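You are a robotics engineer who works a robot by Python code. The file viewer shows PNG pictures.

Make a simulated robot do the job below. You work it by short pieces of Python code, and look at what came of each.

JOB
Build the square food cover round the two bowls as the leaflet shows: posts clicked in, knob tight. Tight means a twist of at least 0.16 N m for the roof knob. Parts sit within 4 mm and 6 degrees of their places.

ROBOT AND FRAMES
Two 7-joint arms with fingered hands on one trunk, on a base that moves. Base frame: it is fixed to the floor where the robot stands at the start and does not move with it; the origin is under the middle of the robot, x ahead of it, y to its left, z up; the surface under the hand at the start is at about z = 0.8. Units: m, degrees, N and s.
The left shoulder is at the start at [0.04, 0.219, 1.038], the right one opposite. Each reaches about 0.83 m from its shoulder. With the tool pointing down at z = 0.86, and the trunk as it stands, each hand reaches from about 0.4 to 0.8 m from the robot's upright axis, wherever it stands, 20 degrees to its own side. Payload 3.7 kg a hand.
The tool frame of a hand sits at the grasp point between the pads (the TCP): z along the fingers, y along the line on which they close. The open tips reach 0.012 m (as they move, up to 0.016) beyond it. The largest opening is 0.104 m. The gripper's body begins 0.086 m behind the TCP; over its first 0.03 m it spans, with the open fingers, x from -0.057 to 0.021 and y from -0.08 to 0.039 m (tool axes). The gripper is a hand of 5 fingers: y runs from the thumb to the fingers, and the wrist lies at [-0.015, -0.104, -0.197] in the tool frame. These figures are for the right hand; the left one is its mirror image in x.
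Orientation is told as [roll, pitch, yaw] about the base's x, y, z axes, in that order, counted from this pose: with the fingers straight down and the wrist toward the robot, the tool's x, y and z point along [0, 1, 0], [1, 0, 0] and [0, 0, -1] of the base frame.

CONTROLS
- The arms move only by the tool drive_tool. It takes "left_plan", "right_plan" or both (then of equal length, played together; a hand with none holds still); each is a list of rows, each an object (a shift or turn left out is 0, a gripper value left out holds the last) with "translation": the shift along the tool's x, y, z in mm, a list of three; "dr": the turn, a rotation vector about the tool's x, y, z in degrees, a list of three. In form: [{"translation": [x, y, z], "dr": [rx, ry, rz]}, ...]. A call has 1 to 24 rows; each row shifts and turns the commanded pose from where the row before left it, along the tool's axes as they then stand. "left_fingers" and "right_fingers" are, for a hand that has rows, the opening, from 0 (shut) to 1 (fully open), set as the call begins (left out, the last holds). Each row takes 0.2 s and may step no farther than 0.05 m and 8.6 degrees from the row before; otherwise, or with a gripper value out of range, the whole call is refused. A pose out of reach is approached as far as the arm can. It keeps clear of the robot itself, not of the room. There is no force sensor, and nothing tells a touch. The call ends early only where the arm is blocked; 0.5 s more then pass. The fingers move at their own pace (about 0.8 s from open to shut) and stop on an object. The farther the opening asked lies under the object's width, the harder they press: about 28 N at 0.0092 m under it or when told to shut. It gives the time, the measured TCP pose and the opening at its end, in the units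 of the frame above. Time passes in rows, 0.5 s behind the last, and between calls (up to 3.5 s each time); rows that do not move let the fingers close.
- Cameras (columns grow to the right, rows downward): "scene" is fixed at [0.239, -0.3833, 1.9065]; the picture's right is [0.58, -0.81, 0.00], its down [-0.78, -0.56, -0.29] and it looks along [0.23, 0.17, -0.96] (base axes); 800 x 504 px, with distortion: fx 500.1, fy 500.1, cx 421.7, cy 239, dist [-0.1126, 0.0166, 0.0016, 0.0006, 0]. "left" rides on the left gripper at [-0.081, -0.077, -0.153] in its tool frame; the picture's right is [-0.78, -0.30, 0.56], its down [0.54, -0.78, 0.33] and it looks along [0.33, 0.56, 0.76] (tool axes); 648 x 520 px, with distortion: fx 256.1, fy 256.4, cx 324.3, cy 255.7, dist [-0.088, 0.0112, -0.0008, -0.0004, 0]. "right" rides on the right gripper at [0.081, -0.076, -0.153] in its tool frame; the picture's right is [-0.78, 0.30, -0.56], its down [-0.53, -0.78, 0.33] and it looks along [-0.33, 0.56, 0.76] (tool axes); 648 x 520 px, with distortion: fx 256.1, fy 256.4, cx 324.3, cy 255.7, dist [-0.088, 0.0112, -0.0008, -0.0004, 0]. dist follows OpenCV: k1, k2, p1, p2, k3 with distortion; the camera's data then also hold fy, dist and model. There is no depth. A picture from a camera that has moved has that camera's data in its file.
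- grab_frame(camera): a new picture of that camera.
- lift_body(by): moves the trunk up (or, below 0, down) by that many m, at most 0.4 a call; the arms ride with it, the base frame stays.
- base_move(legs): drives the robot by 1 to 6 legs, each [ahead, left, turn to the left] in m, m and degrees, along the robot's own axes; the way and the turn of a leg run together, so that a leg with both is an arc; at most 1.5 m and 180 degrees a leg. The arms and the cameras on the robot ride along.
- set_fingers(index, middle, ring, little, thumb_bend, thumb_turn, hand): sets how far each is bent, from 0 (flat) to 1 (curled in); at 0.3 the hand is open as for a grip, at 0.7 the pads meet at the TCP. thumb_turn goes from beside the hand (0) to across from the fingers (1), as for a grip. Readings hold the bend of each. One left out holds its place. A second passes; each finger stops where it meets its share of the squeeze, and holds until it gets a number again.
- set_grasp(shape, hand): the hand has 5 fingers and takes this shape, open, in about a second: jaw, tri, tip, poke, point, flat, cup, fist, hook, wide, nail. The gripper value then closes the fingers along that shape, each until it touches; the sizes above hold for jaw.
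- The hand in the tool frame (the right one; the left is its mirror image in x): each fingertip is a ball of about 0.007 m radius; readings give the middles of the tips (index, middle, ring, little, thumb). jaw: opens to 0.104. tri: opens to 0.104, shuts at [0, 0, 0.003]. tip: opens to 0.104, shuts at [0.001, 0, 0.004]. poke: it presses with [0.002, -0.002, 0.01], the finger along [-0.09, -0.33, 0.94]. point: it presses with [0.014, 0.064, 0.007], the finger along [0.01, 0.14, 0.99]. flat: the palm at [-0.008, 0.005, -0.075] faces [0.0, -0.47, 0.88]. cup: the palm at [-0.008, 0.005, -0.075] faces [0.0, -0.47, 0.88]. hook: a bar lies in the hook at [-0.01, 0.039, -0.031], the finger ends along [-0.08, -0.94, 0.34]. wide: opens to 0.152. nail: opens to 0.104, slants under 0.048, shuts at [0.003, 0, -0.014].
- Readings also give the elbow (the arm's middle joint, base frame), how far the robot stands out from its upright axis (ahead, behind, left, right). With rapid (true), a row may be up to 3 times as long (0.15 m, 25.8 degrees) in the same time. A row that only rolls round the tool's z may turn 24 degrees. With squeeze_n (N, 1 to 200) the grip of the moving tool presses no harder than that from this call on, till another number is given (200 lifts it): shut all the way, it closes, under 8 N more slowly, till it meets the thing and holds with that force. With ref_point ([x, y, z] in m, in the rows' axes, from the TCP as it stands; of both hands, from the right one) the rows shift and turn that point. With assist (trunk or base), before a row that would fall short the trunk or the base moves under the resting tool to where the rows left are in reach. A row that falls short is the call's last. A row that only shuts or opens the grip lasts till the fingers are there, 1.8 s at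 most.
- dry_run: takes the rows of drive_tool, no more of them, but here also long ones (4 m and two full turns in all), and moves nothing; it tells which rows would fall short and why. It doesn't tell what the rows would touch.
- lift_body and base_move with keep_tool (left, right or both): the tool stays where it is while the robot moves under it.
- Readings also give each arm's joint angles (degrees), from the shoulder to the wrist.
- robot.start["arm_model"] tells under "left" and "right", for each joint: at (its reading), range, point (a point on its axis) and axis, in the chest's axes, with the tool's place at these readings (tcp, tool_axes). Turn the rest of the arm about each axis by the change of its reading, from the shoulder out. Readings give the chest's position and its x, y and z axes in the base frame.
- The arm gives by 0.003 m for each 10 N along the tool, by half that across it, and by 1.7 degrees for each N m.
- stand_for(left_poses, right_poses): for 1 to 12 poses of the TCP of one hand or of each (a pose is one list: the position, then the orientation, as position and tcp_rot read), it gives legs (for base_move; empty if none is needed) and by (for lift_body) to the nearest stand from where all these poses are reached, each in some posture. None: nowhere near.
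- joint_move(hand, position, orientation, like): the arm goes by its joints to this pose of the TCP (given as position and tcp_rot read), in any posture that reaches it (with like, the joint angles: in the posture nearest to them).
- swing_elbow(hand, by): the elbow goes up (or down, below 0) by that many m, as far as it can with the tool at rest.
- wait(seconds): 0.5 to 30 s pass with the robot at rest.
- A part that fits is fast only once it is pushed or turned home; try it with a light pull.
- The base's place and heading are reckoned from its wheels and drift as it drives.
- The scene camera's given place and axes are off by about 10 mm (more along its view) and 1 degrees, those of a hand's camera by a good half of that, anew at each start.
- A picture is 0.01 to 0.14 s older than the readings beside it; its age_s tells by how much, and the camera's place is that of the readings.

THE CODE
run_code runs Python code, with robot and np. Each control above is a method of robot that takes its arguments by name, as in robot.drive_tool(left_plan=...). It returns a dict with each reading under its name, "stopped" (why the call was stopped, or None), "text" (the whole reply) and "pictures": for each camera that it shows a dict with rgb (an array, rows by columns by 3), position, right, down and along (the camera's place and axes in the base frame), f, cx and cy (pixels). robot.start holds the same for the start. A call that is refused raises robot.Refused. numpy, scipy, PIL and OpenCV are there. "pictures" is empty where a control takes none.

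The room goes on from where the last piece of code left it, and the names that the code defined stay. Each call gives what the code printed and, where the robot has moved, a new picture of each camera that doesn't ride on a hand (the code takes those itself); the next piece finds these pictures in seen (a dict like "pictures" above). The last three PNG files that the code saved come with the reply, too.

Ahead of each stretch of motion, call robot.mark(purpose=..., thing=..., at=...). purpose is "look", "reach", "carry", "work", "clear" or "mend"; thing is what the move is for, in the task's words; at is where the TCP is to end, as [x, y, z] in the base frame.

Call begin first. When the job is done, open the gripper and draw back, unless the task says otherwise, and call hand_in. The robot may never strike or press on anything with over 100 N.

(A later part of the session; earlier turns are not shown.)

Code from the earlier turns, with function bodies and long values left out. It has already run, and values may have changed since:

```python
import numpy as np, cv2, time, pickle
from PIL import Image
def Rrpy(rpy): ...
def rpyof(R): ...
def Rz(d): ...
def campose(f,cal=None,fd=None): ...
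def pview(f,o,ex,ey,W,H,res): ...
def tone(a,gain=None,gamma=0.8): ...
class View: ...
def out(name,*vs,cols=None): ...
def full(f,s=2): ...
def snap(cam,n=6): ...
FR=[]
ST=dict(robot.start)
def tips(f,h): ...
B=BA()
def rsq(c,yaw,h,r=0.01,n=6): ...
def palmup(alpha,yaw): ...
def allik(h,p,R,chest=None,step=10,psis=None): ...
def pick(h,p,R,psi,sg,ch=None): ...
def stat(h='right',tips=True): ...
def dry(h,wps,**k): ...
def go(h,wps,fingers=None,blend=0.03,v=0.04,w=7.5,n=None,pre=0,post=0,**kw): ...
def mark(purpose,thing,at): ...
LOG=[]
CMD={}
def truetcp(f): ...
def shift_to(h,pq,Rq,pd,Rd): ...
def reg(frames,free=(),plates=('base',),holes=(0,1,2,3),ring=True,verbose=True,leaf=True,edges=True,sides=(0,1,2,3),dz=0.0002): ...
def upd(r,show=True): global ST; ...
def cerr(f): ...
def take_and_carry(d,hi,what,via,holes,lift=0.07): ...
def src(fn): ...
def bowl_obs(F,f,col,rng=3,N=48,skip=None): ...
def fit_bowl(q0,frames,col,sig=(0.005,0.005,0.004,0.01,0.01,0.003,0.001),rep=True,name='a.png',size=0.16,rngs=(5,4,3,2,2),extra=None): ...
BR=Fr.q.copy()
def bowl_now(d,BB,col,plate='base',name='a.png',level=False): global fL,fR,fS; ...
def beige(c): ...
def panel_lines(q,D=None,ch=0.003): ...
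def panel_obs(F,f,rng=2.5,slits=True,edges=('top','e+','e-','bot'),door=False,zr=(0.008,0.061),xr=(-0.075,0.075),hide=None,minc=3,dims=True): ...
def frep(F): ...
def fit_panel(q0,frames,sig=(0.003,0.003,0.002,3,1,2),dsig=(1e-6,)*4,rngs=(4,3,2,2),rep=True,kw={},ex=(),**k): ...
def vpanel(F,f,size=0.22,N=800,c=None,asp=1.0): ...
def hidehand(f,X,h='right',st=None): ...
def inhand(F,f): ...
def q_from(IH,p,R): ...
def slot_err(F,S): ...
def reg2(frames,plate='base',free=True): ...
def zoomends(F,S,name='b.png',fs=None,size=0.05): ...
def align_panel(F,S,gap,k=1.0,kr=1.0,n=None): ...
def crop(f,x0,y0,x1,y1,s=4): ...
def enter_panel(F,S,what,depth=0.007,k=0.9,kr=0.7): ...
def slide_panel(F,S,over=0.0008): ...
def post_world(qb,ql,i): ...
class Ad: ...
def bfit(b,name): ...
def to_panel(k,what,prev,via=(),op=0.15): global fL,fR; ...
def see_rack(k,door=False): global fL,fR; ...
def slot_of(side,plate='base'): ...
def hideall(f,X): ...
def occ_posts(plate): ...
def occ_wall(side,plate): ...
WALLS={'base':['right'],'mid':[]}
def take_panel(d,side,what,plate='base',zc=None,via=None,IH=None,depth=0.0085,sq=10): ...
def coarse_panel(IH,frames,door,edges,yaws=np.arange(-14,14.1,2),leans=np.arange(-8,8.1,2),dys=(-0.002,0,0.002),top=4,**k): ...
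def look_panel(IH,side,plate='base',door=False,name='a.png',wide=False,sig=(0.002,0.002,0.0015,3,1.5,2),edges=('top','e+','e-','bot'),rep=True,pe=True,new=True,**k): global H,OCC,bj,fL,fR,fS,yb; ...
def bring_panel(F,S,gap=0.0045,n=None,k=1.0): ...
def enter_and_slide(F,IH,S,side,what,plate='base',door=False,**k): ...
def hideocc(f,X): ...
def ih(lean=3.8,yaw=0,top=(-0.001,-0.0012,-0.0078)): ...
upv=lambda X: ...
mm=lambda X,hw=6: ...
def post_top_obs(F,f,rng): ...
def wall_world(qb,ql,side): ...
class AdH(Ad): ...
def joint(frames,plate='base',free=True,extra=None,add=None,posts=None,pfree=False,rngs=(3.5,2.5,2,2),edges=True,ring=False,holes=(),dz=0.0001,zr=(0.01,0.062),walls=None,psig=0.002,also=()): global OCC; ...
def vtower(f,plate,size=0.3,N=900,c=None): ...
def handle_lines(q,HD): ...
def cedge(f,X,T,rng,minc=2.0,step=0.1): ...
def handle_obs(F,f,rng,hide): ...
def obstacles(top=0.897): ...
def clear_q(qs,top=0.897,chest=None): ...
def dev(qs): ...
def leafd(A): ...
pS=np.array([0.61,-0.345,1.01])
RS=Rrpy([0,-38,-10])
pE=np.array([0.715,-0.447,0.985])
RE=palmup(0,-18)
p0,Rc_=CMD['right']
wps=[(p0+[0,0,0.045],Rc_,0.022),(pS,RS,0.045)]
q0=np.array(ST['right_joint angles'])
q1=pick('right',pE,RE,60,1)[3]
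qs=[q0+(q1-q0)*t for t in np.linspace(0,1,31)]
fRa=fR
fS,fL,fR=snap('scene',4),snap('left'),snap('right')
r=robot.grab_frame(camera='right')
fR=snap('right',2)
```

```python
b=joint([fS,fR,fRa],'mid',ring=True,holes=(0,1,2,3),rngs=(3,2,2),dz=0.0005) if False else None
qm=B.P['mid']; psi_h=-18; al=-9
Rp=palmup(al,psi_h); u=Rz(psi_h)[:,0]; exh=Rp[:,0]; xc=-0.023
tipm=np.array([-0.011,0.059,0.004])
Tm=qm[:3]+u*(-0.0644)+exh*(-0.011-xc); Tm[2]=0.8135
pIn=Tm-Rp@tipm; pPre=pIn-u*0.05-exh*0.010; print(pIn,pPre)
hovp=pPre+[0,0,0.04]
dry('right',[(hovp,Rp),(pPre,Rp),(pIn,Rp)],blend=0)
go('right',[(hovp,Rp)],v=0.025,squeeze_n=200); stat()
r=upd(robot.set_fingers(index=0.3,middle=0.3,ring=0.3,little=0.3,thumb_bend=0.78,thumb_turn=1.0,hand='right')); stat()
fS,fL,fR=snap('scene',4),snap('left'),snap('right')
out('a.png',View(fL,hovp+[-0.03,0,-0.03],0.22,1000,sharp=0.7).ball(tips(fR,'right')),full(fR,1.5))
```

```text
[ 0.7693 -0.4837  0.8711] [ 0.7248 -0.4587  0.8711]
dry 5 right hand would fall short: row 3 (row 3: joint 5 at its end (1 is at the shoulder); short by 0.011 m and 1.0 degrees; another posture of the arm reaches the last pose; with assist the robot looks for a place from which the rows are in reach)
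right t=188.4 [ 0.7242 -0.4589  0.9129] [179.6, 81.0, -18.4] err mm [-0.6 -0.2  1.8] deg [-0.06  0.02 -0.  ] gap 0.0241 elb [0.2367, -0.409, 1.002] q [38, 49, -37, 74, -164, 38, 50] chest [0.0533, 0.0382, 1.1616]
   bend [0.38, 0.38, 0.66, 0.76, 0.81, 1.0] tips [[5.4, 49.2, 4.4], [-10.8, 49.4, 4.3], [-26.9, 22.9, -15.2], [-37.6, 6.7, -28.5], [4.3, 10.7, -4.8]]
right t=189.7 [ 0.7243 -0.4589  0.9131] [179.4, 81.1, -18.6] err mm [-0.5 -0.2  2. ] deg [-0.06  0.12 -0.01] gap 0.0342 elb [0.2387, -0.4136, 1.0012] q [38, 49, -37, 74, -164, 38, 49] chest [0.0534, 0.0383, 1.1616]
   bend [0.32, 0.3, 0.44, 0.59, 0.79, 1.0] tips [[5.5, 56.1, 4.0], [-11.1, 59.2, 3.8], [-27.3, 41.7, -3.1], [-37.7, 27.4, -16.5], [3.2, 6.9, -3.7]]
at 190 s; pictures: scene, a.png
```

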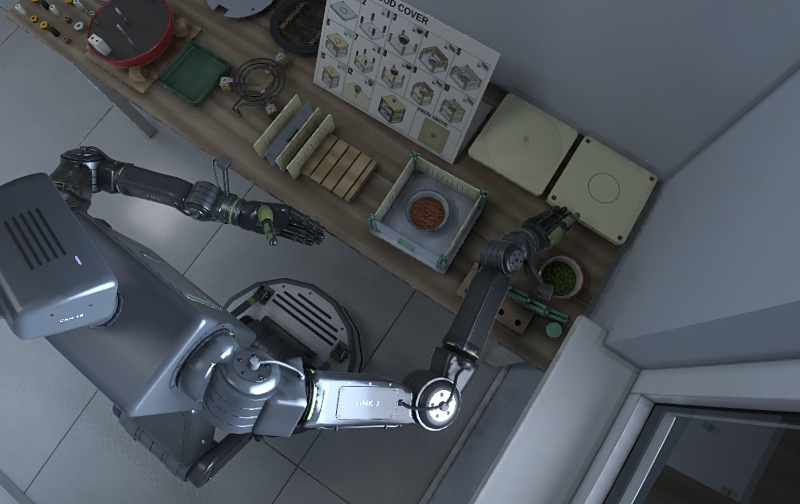

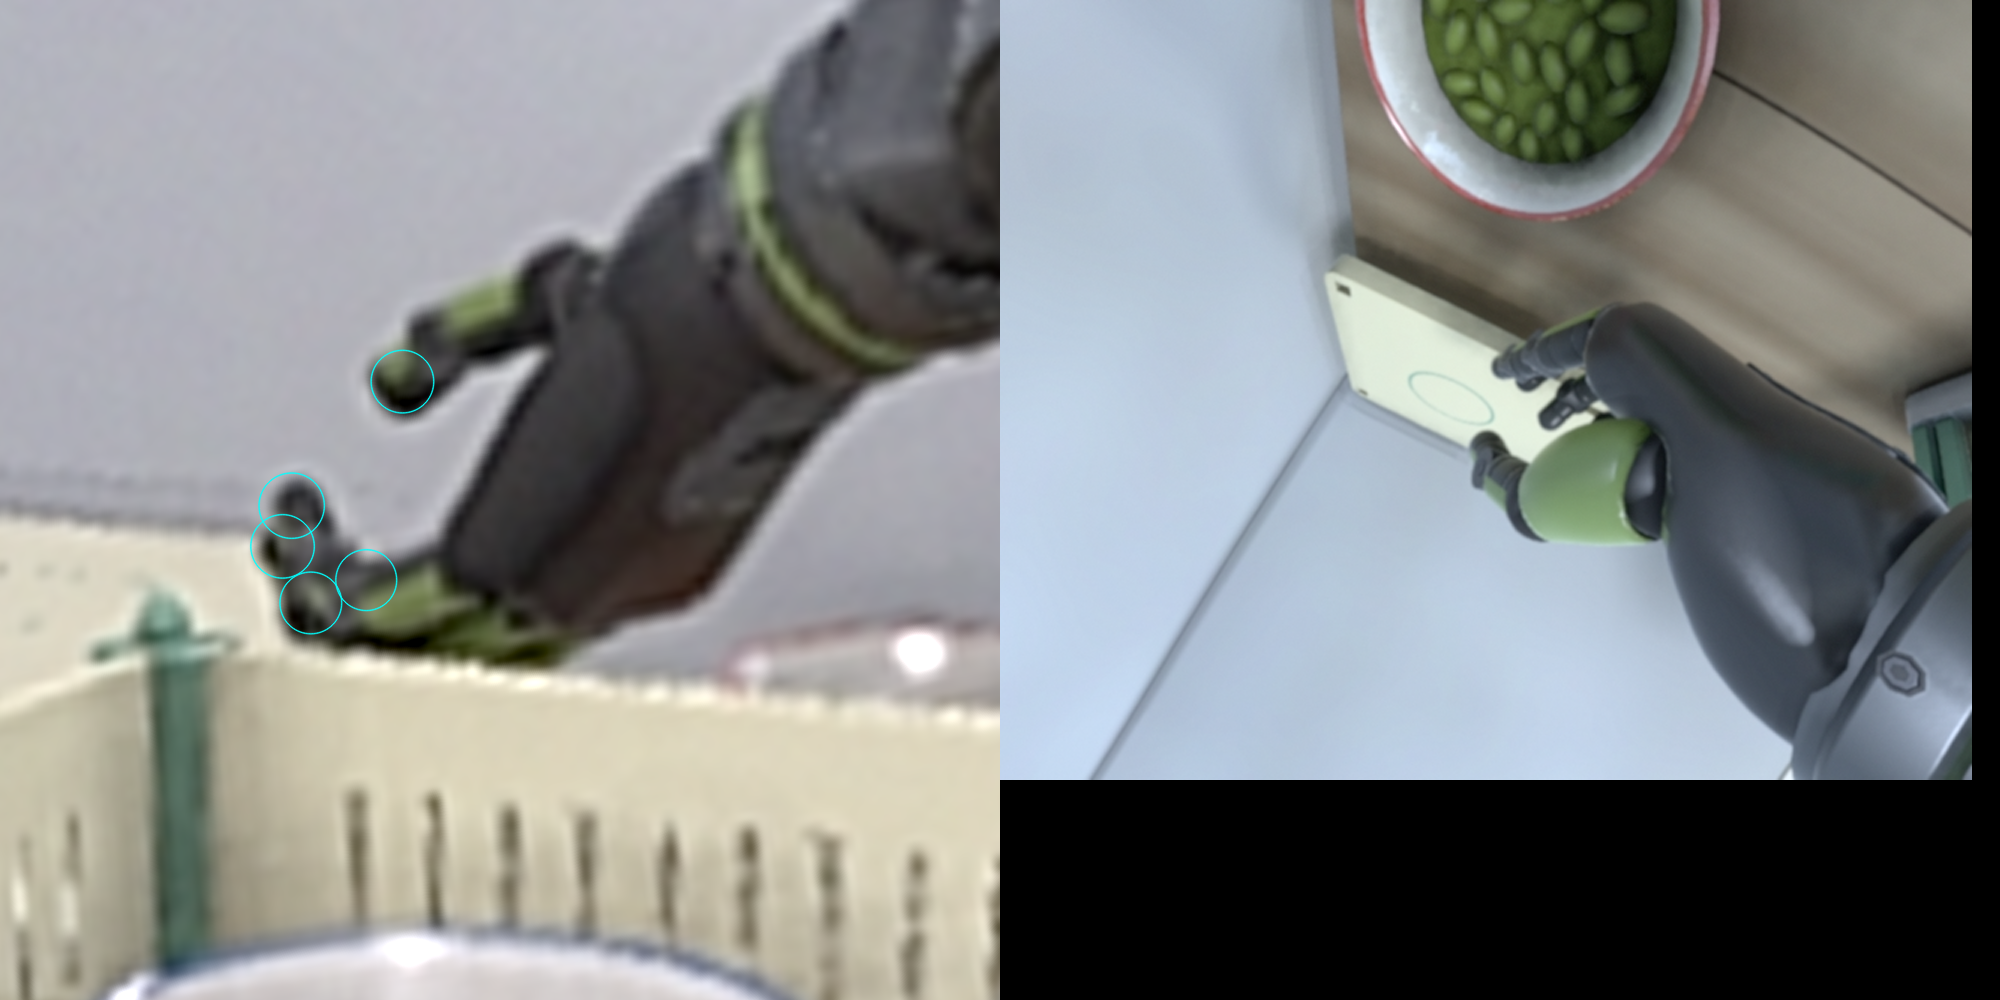

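```python
def pick_poses(psi_h,al,xc=-0.023,sT=None):
    Rp=palmup(al,psi_h); u=Rz(psi_h)[:,0]; exh=Rp[:,0]; n=Rz(qm[3])[:,0]
    s=(-0.0913-(exh@n)*(0.006-xc))/(u@n)+0.024
    Tm=qm[:3]+u*s+exh*(-0.011-xc); Tm[2]=0.8135
    pIn=Tm-Rp@tipm; return Rp,u,exh,pIn
for yw in (-18,-14,-10):
    for al_ in (-9,-5):
        R_,u_,e_,pI=pick_poses(yw,al_); pP=pI-u_*0.05-e_*0.012
        for nm,p_ in(('pre',pP),('in',pI),('up',pI+[0,0,0.06])):
            print(yw,al_,nm,[(x[1],round(x[2][2],3),int(x[3][4]),int(x[3][5])) for x in allik('right',p_,R_,psis=[50,70,90,110]) if x[3][5]>0 and x[3][2]<100])
```

```text
-18 -9 pre []
-18 -9 in [(50, np.float64(0.988), -159, 24), (70, np.float64(1.016), -159, 21), (90, np.float64(1.048), -161, 18)]
-18 -9 up [(50, np.float64(1.001), -156, 34), (70, np.float64(1.038), -153, 30), (90, np.float64(1.079), -152, 25), (110, np.float64(1.121), -155, 21)]
-18 -5 pre [(50, np.float64(0.966), -162, 38), (70, np.float64(1.008), -160, 34), (90, np.float64(1.055), -160, 30)]
-18 -5 in [(50, np.float64(0.998), -153, 28), (70, np.float64(1.025), -148, 25), (90, np.float64(1.056), -145, 20), (110, np.float64(1.087), -146, 16)]
-18 -5 up [(50, np.float64(1.012), -151, 38), (70, np.float64(1.047), -145, 33), (90, np.float64(1.087), -140, 27), (110, np.float64(1.127), -138, 21)]
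-14 -9 pre [(50, np.float64(0.96), -158, 30), (70, np.float64(1.001), -161, 26)]
-14 -9 in [(50, np.float64(0.991), -145, 21), (70, np.float64(1.018), -144, 17), (90, np.float64(1.048), -150, 13)]
-14 -9 up [(50, np.float64(1.004), -146, 31), (70, np.float64(1.039), -143, 26), (90, np.float64(1.079), -143, 20), (110, np.float64(1.119), -151, 15)]
-14 -5 pre [(50, np.float64(0.968), -153, 35), (70, np.float64(1.009), -152, 30), (90, np.float64(1.055), -155, 25), (110, np.float64(1.102), -163, 21)]
-14 -5 in [(50, np.float64(1.001), -141, 26), (70, np.float64(1.027), -135, 21), (90, np.float64(1.056), -131, 16), (110, np.float64(1.085), -134, 10)]
-14 -5 up [(50, np.float64(1.015), -143, 36), (70, np.float64(1.049), -136, 30), (90, np.float64(1.087), -130, 23), (110, np.float64(1.126), -129, 16)]
-10 -9 pre [(50, np.float64(0.962), -145, 27), (70, np.float64(1.002), -149, 21), (90, np.float64(1.047), -161, 16)]
-10 -9 in [(50, np.float64(0.996), -127, 20), (70, np.float64(1.02), -121, 14), (90, np.float64(1.048), -121, 8), (110, np.float64(1.076), -162, 3)]
-10 -9 up [(50, np.float64(1.008), -135, 29), (70, np.float64(1.041), -129, 23), (90, np.float64(1.079), -127, 15), (110, np.float64(1.117), -138, 9)]
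-10 -5 pre [(50, np.float64(0.971), -143, 32), (70, np.float64(1.01), -141, 26), (90, np.float64(1.055), -145, 19), (110, np.float64(1.101), -160, 14)]
-10 -5 in [(50, np.float64(1.006), -127, 25), (70, np.float64(1.03), -117, 19), (90, np.float64(1.056), -107, 13), (110, np.float64(1.083), -97, 6)]
-10 -5 up [(50, np.float64(1.019), -133, 34), (70, np.float64(1.051), -124, 27), (90, np.float64(1.087), -116, 20), (110, np.float64(1.124), -109, 12)]
at 190 s; pictures: none, as the robot has not moved
```

```python
def sideview(f,x,y0=-0.06,y1=0.09,z0=-0.12,z1=0.03,res=0.00016):
    p,R=f['tp'],f['tR']; fd=f.pop('fd',None)
    W=int((z1-z0)/res); Hh=int((y1-y0)/res)
    im=tone(pview(f,p+R@[x,y0,z0],R[:,2],R[:,1],W,Hh,res))
    if fd is not None: f['fd']=fd
    for z in np.arange(z0,z1,0.01): cv2.line(im,(int((z-z0)/res),0),(int((z-z0)/res),Hh),(255,0,0) if abs(z)<1e-6 else (255,255,0),1); cv2.putText(im,'%d'%round(z*1000),(int((z-z0)/res)+2,12),0,0.4,(255,0,0))
    for y in np.arange(y0,y1,0.01): cv2.line(im,(0,int((y-y0)/res)),(W,int((y-y0)/res)),(255,0,0) if abs(y)<1e-6 else (255,255,0),1); cv2.putText(im,'%d'%round(y*1000),(2,int((y-y0)/res)-2),0,0.4,(255,0,0))
    return im
out('a.png',sideview(fR,0.007),sideview(FR[122] if FR[122]['cam']=='right' else FR[121],0.007))
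print([(f['id'],f['cam'],f['st']['right_bend']) for f in FR[118:127]])
```

```text
[(118, 'right', [0.16, 0.19, 0.19, 0.14, 0.0, 1.0]), (119, 'scene', [0.26, 0.25, 0.23, 0.17, 0.0, 1.0]), (120, 'left', [0.26, 0.25, 0.23, 0.17, 0.0, 1.0]), (121, 'right', [0.26, 0.25, 0.23, 0.17, 0.0, 1.0]), (122, 'scene', [0.34, 0.37, 0.38, 0.38, 0.34, 0.98]), (123, 'left', [0.34, 0.37, 0.38, 0.38, 0.34, 0.98]), (124, 'right', [0.34, 0.37, 0.38, 0.38, 0.34, 0.98]), (125, 'left', [0.35, 0.37, 0.41, 0.42, 0.18, 0.98]), (126, 'right', [0.35, 0.37, 0.41, 0.42, 0.18, 0.98])]
at 190 s; pictures: a.png
```

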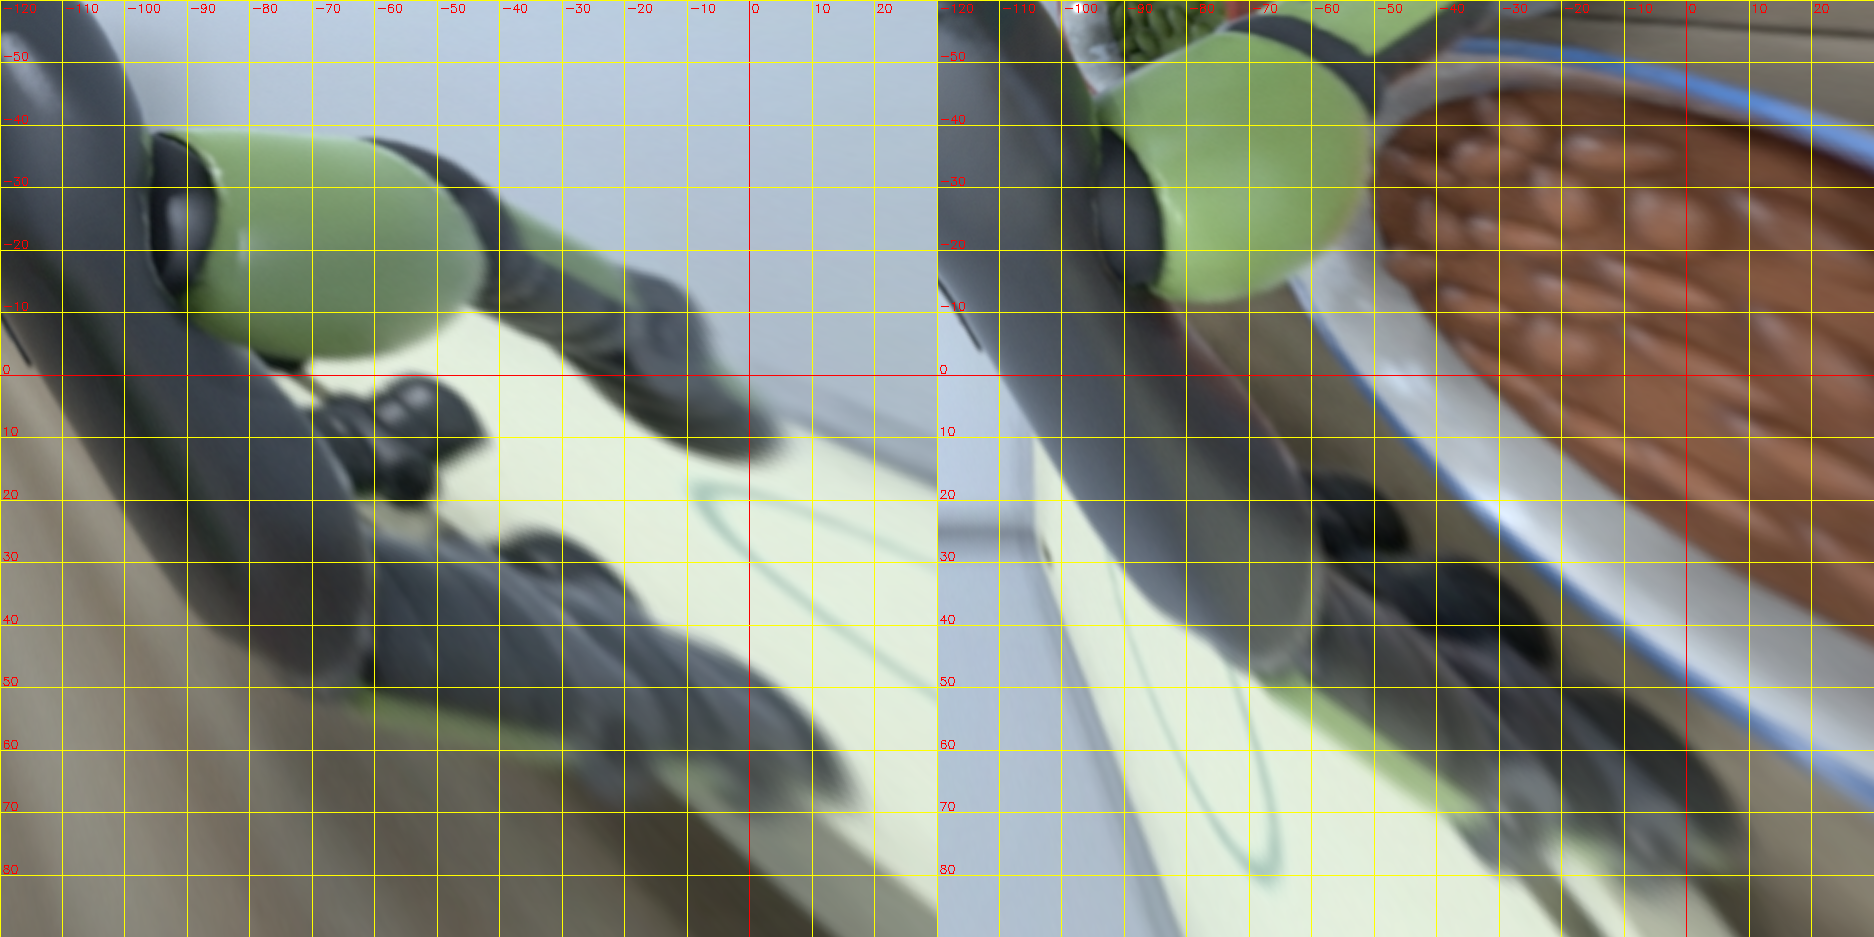

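```python
def sideview2(f,fr,x,y0=0.0,y1=0.10,z0=-0.10,z1=0.02,res=0.00013):
    p,R=truetcp(fr)
    W=int((y1-y0)/res); Hh=int((z1-z0)/res)
    g=dict(f); g['img']=f['img']+0.7*(f['img']-cv2.GaussianBlur(f['img'],(0,0),1.2))
    im=tone(pview(g,p+R@[x,y0,z0],R[:,1],R[:,2],W,Hh,res),gamma=0.6)
    for z in np.arange(z0,z1,0.01): cv2.line(im,(0,int((z-z0)/res)),(W,int((z-z0)/res)),(255,0,0) if abs(z)<1e-6 else (255,255,0),1); cv2.putText(im,'%d'%round(z*1000),(2,int((z-z0)/res)-2),0,0.45,(255,0,0))
    for y in np.arange(y0,y1,0.01): cv2.line(im,(int((y-y0)/res),0),(int((y-y0)/res),Hh),(255,255,0),1); cv2.putText(im,'%d'%round(y*1000),(int((y-y0)/res)+2,14),0,0.45,(255,0,0))
    print(fr['st']['right_fingertips'],(R.T@(campose(f)[0]-p)).round(3))
    return im
print([(f['id'],f['cam']) for f in FR[127:136]])
out('a.png',sideview2(FR[128],FR[129],0.013),sideview2(FR[128],FR[129],-0.004),sideview2(FR[134],FR[135],0.013),sideview2(FR[134],FR[135],-0.004),cols=2)
```

```text
[(127, 'scene'), (128, 'left'), (129, 'right'), (130, 'scene'), (131, 'left'), (132, 'right'), (133, 'scene'), (134, 'left'), (135, 'right')]
[[0.0064, 0.0518, 0.0045], [-0.0104, 0.0496, 0.0038], [-0.0277, 0.0461, -0.0003], [-0.0424, 0.0475, -0.0144], [-0.0012, -0.058, 0.0019]] [ 0.333 -0.192 -0.127]
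[[0.0064, 0.0518, 0.0045], [-0.0104, 0.0496, 0.0038], [-0.0277, 0.0461, -0.0003], [-0.0424, 0.0475, -0.0144], [-0.0012, -0.058, 0.0019]] [ 0.333 -0.192 -0.127]
[[0.0051, 0.0686, -0.0042], [-0.0107, 0.0686, -0.0003], [-0.0271, 0.0695, -0.005], [-0.0418, 0.0615, -0.021], [-0.0002, -0.0712, -0.0048]] [ 0.338 -0.191 -0.131]
[[0.0051, 0.0686, -0.0042], [-0.0107, 0.0686, -0.0003], [-0.0271, 0.0695, -0.005], [-0.0418, 0.0615, -0.021], [-0.0002, -0.0712, -0.0048]] [ 0.338 -0.191 -0.131]
at 190 s; pictures: a.png
```

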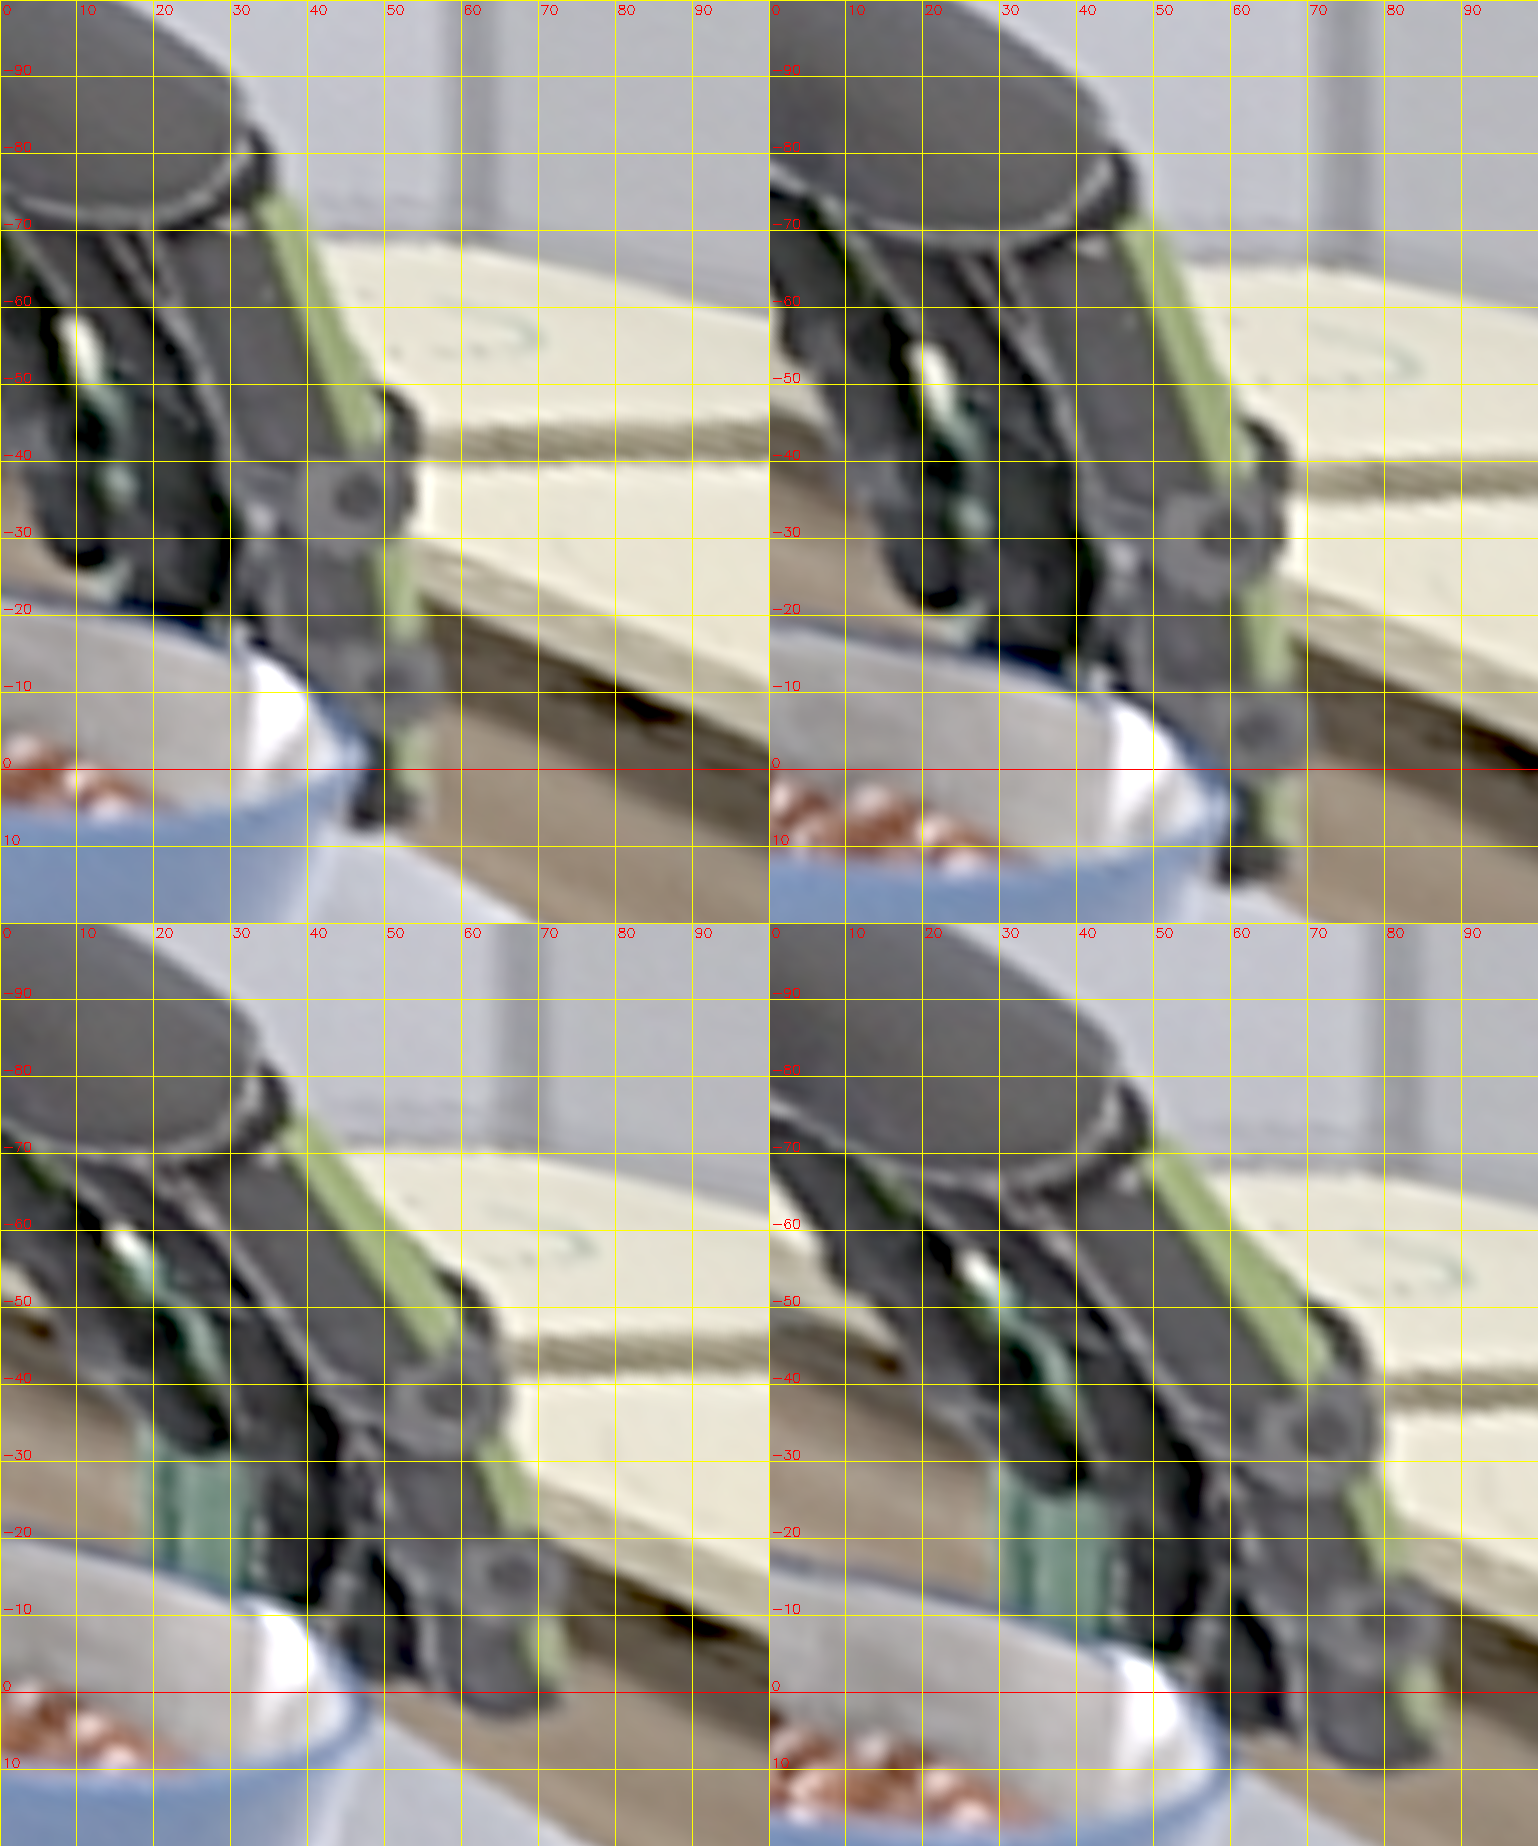

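```python
qm=B.P['mid'].copy(); n_p=Rz(qm[3])[:,0]
def pick_poses(psi_h,al,xc=-0.02,depth=0.028,ztip=0.8150):
    Rp=palmup(al,psi_h); u=Rz(psi_h)[:,0]; exh=Rp[:,0]
    s=(-0.1003-(exh@n_p)*(0.006-xc))/(u@n_p)+depth+0.002
    Tm=qm[:3]+u*s+exh*(-0.011-xc); Tm[2]=ztip
    return Rp,u,exh,Tm-Rp@[-0.011,0.055,0.004]
Rp,u,exh,pIn=pick_poses(-14,3); pPre=pIn-u*0.046-exh*0.016
handpts=np.array([[0.021,y_,z_] for y_,z_ in[(0.038,-0.075),(0.034,-0.088),(0.022,-0.1),(0.005,-0.115),(0.02,-0.075)]]+[[0.013,0.06,-0.038],[0.013,0.05,-0.06]])
for nm,p_ in(('pre',pPre),('mid',(pPre+pIn)/2),('in',pIn)):
    X=p_+handpts@Rp.T; print(nm,p_.round(4),'to bowl',[(round((np.linalg.norm(x[:2]-BR[:2])-0.0505)*1000),round((x[2]-0.841)*1000)) for x in X])
    T=(p_+np.array([[0.006,0.062,0.002],[-0.011,0.055,0.004],[-0.028,0.056,0],[-0.043,0.056,-0.018]])@Rp.T-qm[:3])@Rz(qm[3]); print('   tips depth',((T[:,0]+0.1003)*1000).round(1),'across',(T[:,1]*1000).round(1),'z',(T[:,2]+qm[2]).round(4))
dry('right',[(pPre+[0,0,0.004],Rp),(pIn,Rp),(pIn+[0,0,0.012],palmup(-8,-14)),(pIn+[0,0,0.07],palmup(-8,-14))],blend=0)
mark('reach','middle plate',pIn)
upd(robot.set_fingers(index=0.28,middle=0.33,ring=0.33,little=0.31,thumb_bend=0.81,hand='right')); stat()
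go('right',[(pPre+[0,0,0.003],Rp)],v=0.012,w=3); stat()
fS,fL,fR=snap('scene',4),snap('left'),snap('right')
b=reg([fS,fR],free=('mid',),plates=('mid',),dz=0.0003); print('cmd err',cerr(fR)*1000)
out('a.png',View(fR,pPre+[0.02,0,-0.045],0.2,1000,sharp=0.7).ball(tips(fR,'right')).line(rsq(B.P['mid'][:3],B.P['mid'][3],0.1003)).line(rsq(B.P['mid'][:3]-[0,0,0.018],B.P['mid'][3],0.1003)),full(fR,1.5))
```

```text
pre [ 0.7386 -0.4621  0.8701] to bowl [(16, -5), (11, 0), (8, 12), (7, 30), (17, 13), (45, -29), (31, -18)]
   tips depth [-13.3  -6.3  -5.5 -18.7] across [22.1 37.8 55.2 74.6] z [0.8081 0.815  0.8142 0.8152]
mid [ 0.759  -0.4754  0.8701] to bowl [(25, -5), (16, 0), (9, 12), (2, 30), (26, 13), (59, -29), (41, -18)]
   tips depth [ 6.7 13.6 14.4  1.2] across [ 8.  23.7 41.2 60.6] z [0.8081 0.815  0.8142 0.8152]
in [ 0.7794 -0.4887  0.8701] to bowl [(40, -5), (28, 0), (19, 12), (8, 30), (40, 13), (75, -29), (56, -18)]
   tips depth [26.6 33.5 34.3 21.1] across [-6.   9.7 27.2 46.6] z [0.8081 0.815  0.8142 0.8152]
dry 7 every row is in reach
right t=191.0 [ 0.7243 -0.4588  0.913 ] [179.5, 81.1, -18.6] err mm [-0.5 -0.1  1.9] deg [-0.04  0.12 -0.11] gap 0.0332 elb [0.2387, -0.4136, 1.0012] q [38, 49, -37, 74, -164, 38, 49] chest [0.0534, 0.0383, 1.1616]
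   bend [0.29, 0.33, 0.33, 0.45, 0.85, 0.98] tips [[5.5, 59.0, 2.4], [-11.2, 55.4, 3.8], [-26.7, 55.8, 0.1], [-41.2, 45.3, -15.4], [4.0, 13.5, -5.6]]
right t=192.7 [ 0.7393 -0.4608  0.8743] [-4.6, 86.9, 161.5] err mm [0.7 1.3 1.2] deg [0.26 0.03 0.09] gap 0.033 elb [0.2646, -0.4058, 1.0211] q [47, 48, -46, 63, -141, 39, 30] chest [0.0536, 0.0383, 1.1617]
   bend [0.29, 0.33, 0.33, 0.31, 0.85, 1.0] tips [[5.5, 59.0, 2.4], [-11.2, 55.4, 3.8], [-28.5, 55.3, -0.1], [-42.6, 55.9, -17.7], [4.0, 13.5, -5.6]]
220 scene [0, 1, 2, 3, ('ring', 36), ('e', 82)] fd None
222 right [3, ('ring', 36), ('e', 85), ('leaf', 0)] fd (array([-1.5, -0.6,  0.2]), array([-0.04,  0.07, -0.05]))
mid [ 0.8511 -0.4864  0.8404  1.5439]
cmd err [-0.7648  0.6289  1.3894]
at 193 s; pictures: scene, a.png
```

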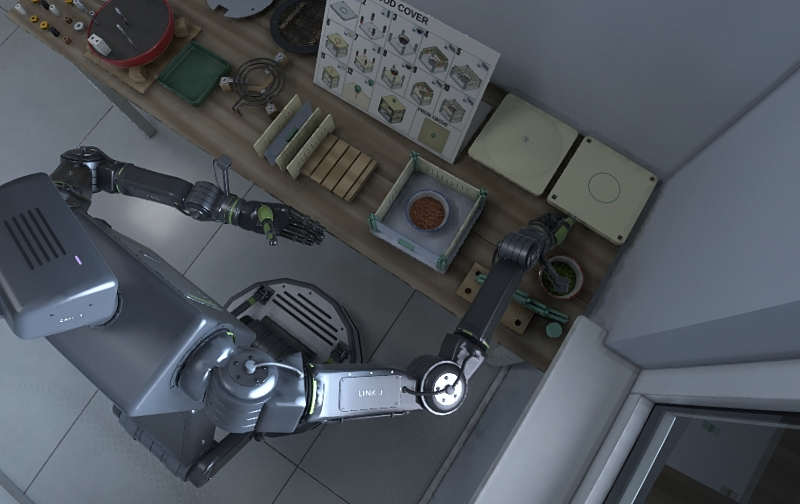

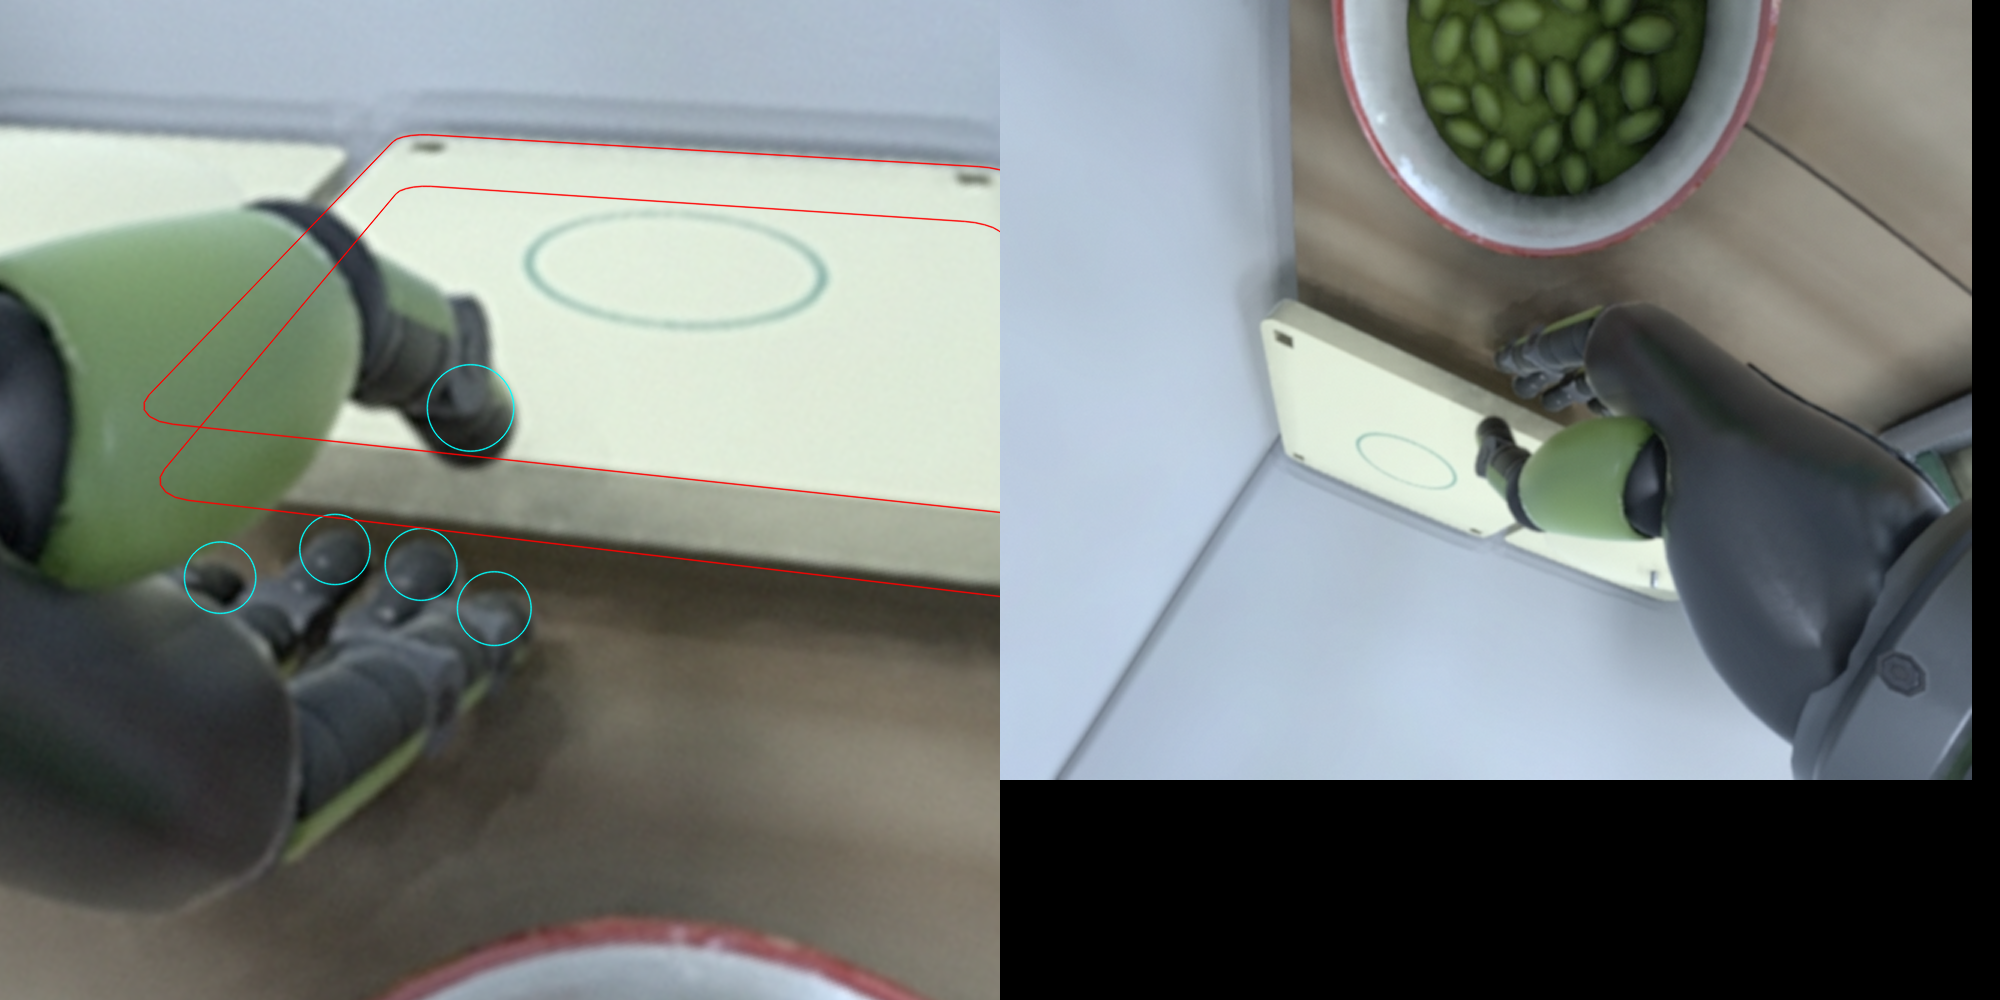

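```python
import inspect
import types
names=[k for k,v in globals().items() if isinstance(v,types.FunctionType)]
print(names)
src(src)
```

```text
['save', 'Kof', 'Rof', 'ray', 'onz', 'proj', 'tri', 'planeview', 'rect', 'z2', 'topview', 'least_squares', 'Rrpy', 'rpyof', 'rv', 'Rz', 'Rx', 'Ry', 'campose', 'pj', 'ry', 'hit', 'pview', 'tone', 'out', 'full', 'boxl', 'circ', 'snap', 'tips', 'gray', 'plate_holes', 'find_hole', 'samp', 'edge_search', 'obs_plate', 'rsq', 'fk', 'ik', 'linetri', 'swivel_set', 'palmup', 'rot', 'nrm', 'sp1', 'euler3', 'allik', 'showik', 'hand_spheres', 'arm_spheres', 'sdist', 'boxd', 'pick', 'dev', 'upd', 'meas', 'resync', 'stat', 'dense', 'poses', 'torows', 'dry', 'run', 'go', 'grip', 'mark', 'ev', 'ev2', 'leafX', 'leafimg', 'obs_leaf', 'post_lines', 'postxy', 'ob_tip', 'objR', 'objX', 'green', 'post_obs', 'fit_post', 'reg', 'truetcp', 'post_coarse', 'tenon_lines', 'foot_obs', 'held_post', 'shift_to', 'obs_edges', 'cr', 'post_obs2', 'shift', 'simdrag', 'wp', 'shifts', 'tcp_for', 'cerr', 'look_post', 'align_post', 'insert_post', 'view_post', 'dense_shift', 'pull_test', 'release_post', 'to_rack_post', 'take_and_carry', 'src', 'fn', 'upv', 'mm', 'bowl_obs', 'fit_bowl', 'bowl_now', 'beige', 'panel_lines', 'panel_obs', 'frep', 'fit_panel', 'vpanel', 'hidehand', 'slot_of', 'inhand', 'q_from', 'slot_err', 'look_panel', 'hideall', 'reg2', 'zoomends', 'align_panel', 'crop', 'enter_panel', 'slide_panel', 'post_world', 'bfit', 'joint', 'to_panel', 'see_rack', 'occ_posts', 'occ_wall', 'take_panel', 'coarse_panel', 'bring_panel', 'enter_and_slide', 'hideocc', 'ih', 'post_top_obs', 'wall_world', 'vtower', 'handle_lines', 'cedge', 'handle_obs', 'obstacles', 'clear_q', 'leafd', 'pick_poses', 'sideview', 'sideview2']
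at 193 s; pictures: none, as the robot has not moved
```

```python
fS=snap('scene'); fR=snap('right'); fL=snap('left')
stat('right'); print(CMD['right'][0], pIn, pPre)
Image.fromarray(full(fS,2)).save('a.png')
out('b.png',full(fR,1.5),full(fL,1.5))
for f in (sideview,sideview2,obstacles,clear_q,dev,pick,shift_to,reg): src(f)
```

```text
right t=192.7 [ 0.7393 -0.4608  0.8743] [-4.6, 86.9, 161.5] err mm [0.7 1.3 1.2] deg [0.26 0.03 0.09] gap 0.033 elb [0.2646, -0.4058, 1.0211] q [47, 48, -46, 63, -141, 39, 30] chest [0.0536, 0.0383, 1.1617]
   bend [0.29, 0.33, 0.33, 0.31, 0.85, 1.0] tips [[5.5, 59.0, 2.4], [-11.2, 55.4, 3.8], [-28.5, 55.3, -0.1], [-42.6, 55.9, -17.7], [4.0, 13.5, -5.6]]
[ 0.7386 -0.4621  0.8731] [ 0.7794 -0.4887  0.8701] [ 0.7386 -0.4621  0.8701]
at 193 s; pictures: a.png, b.png
```

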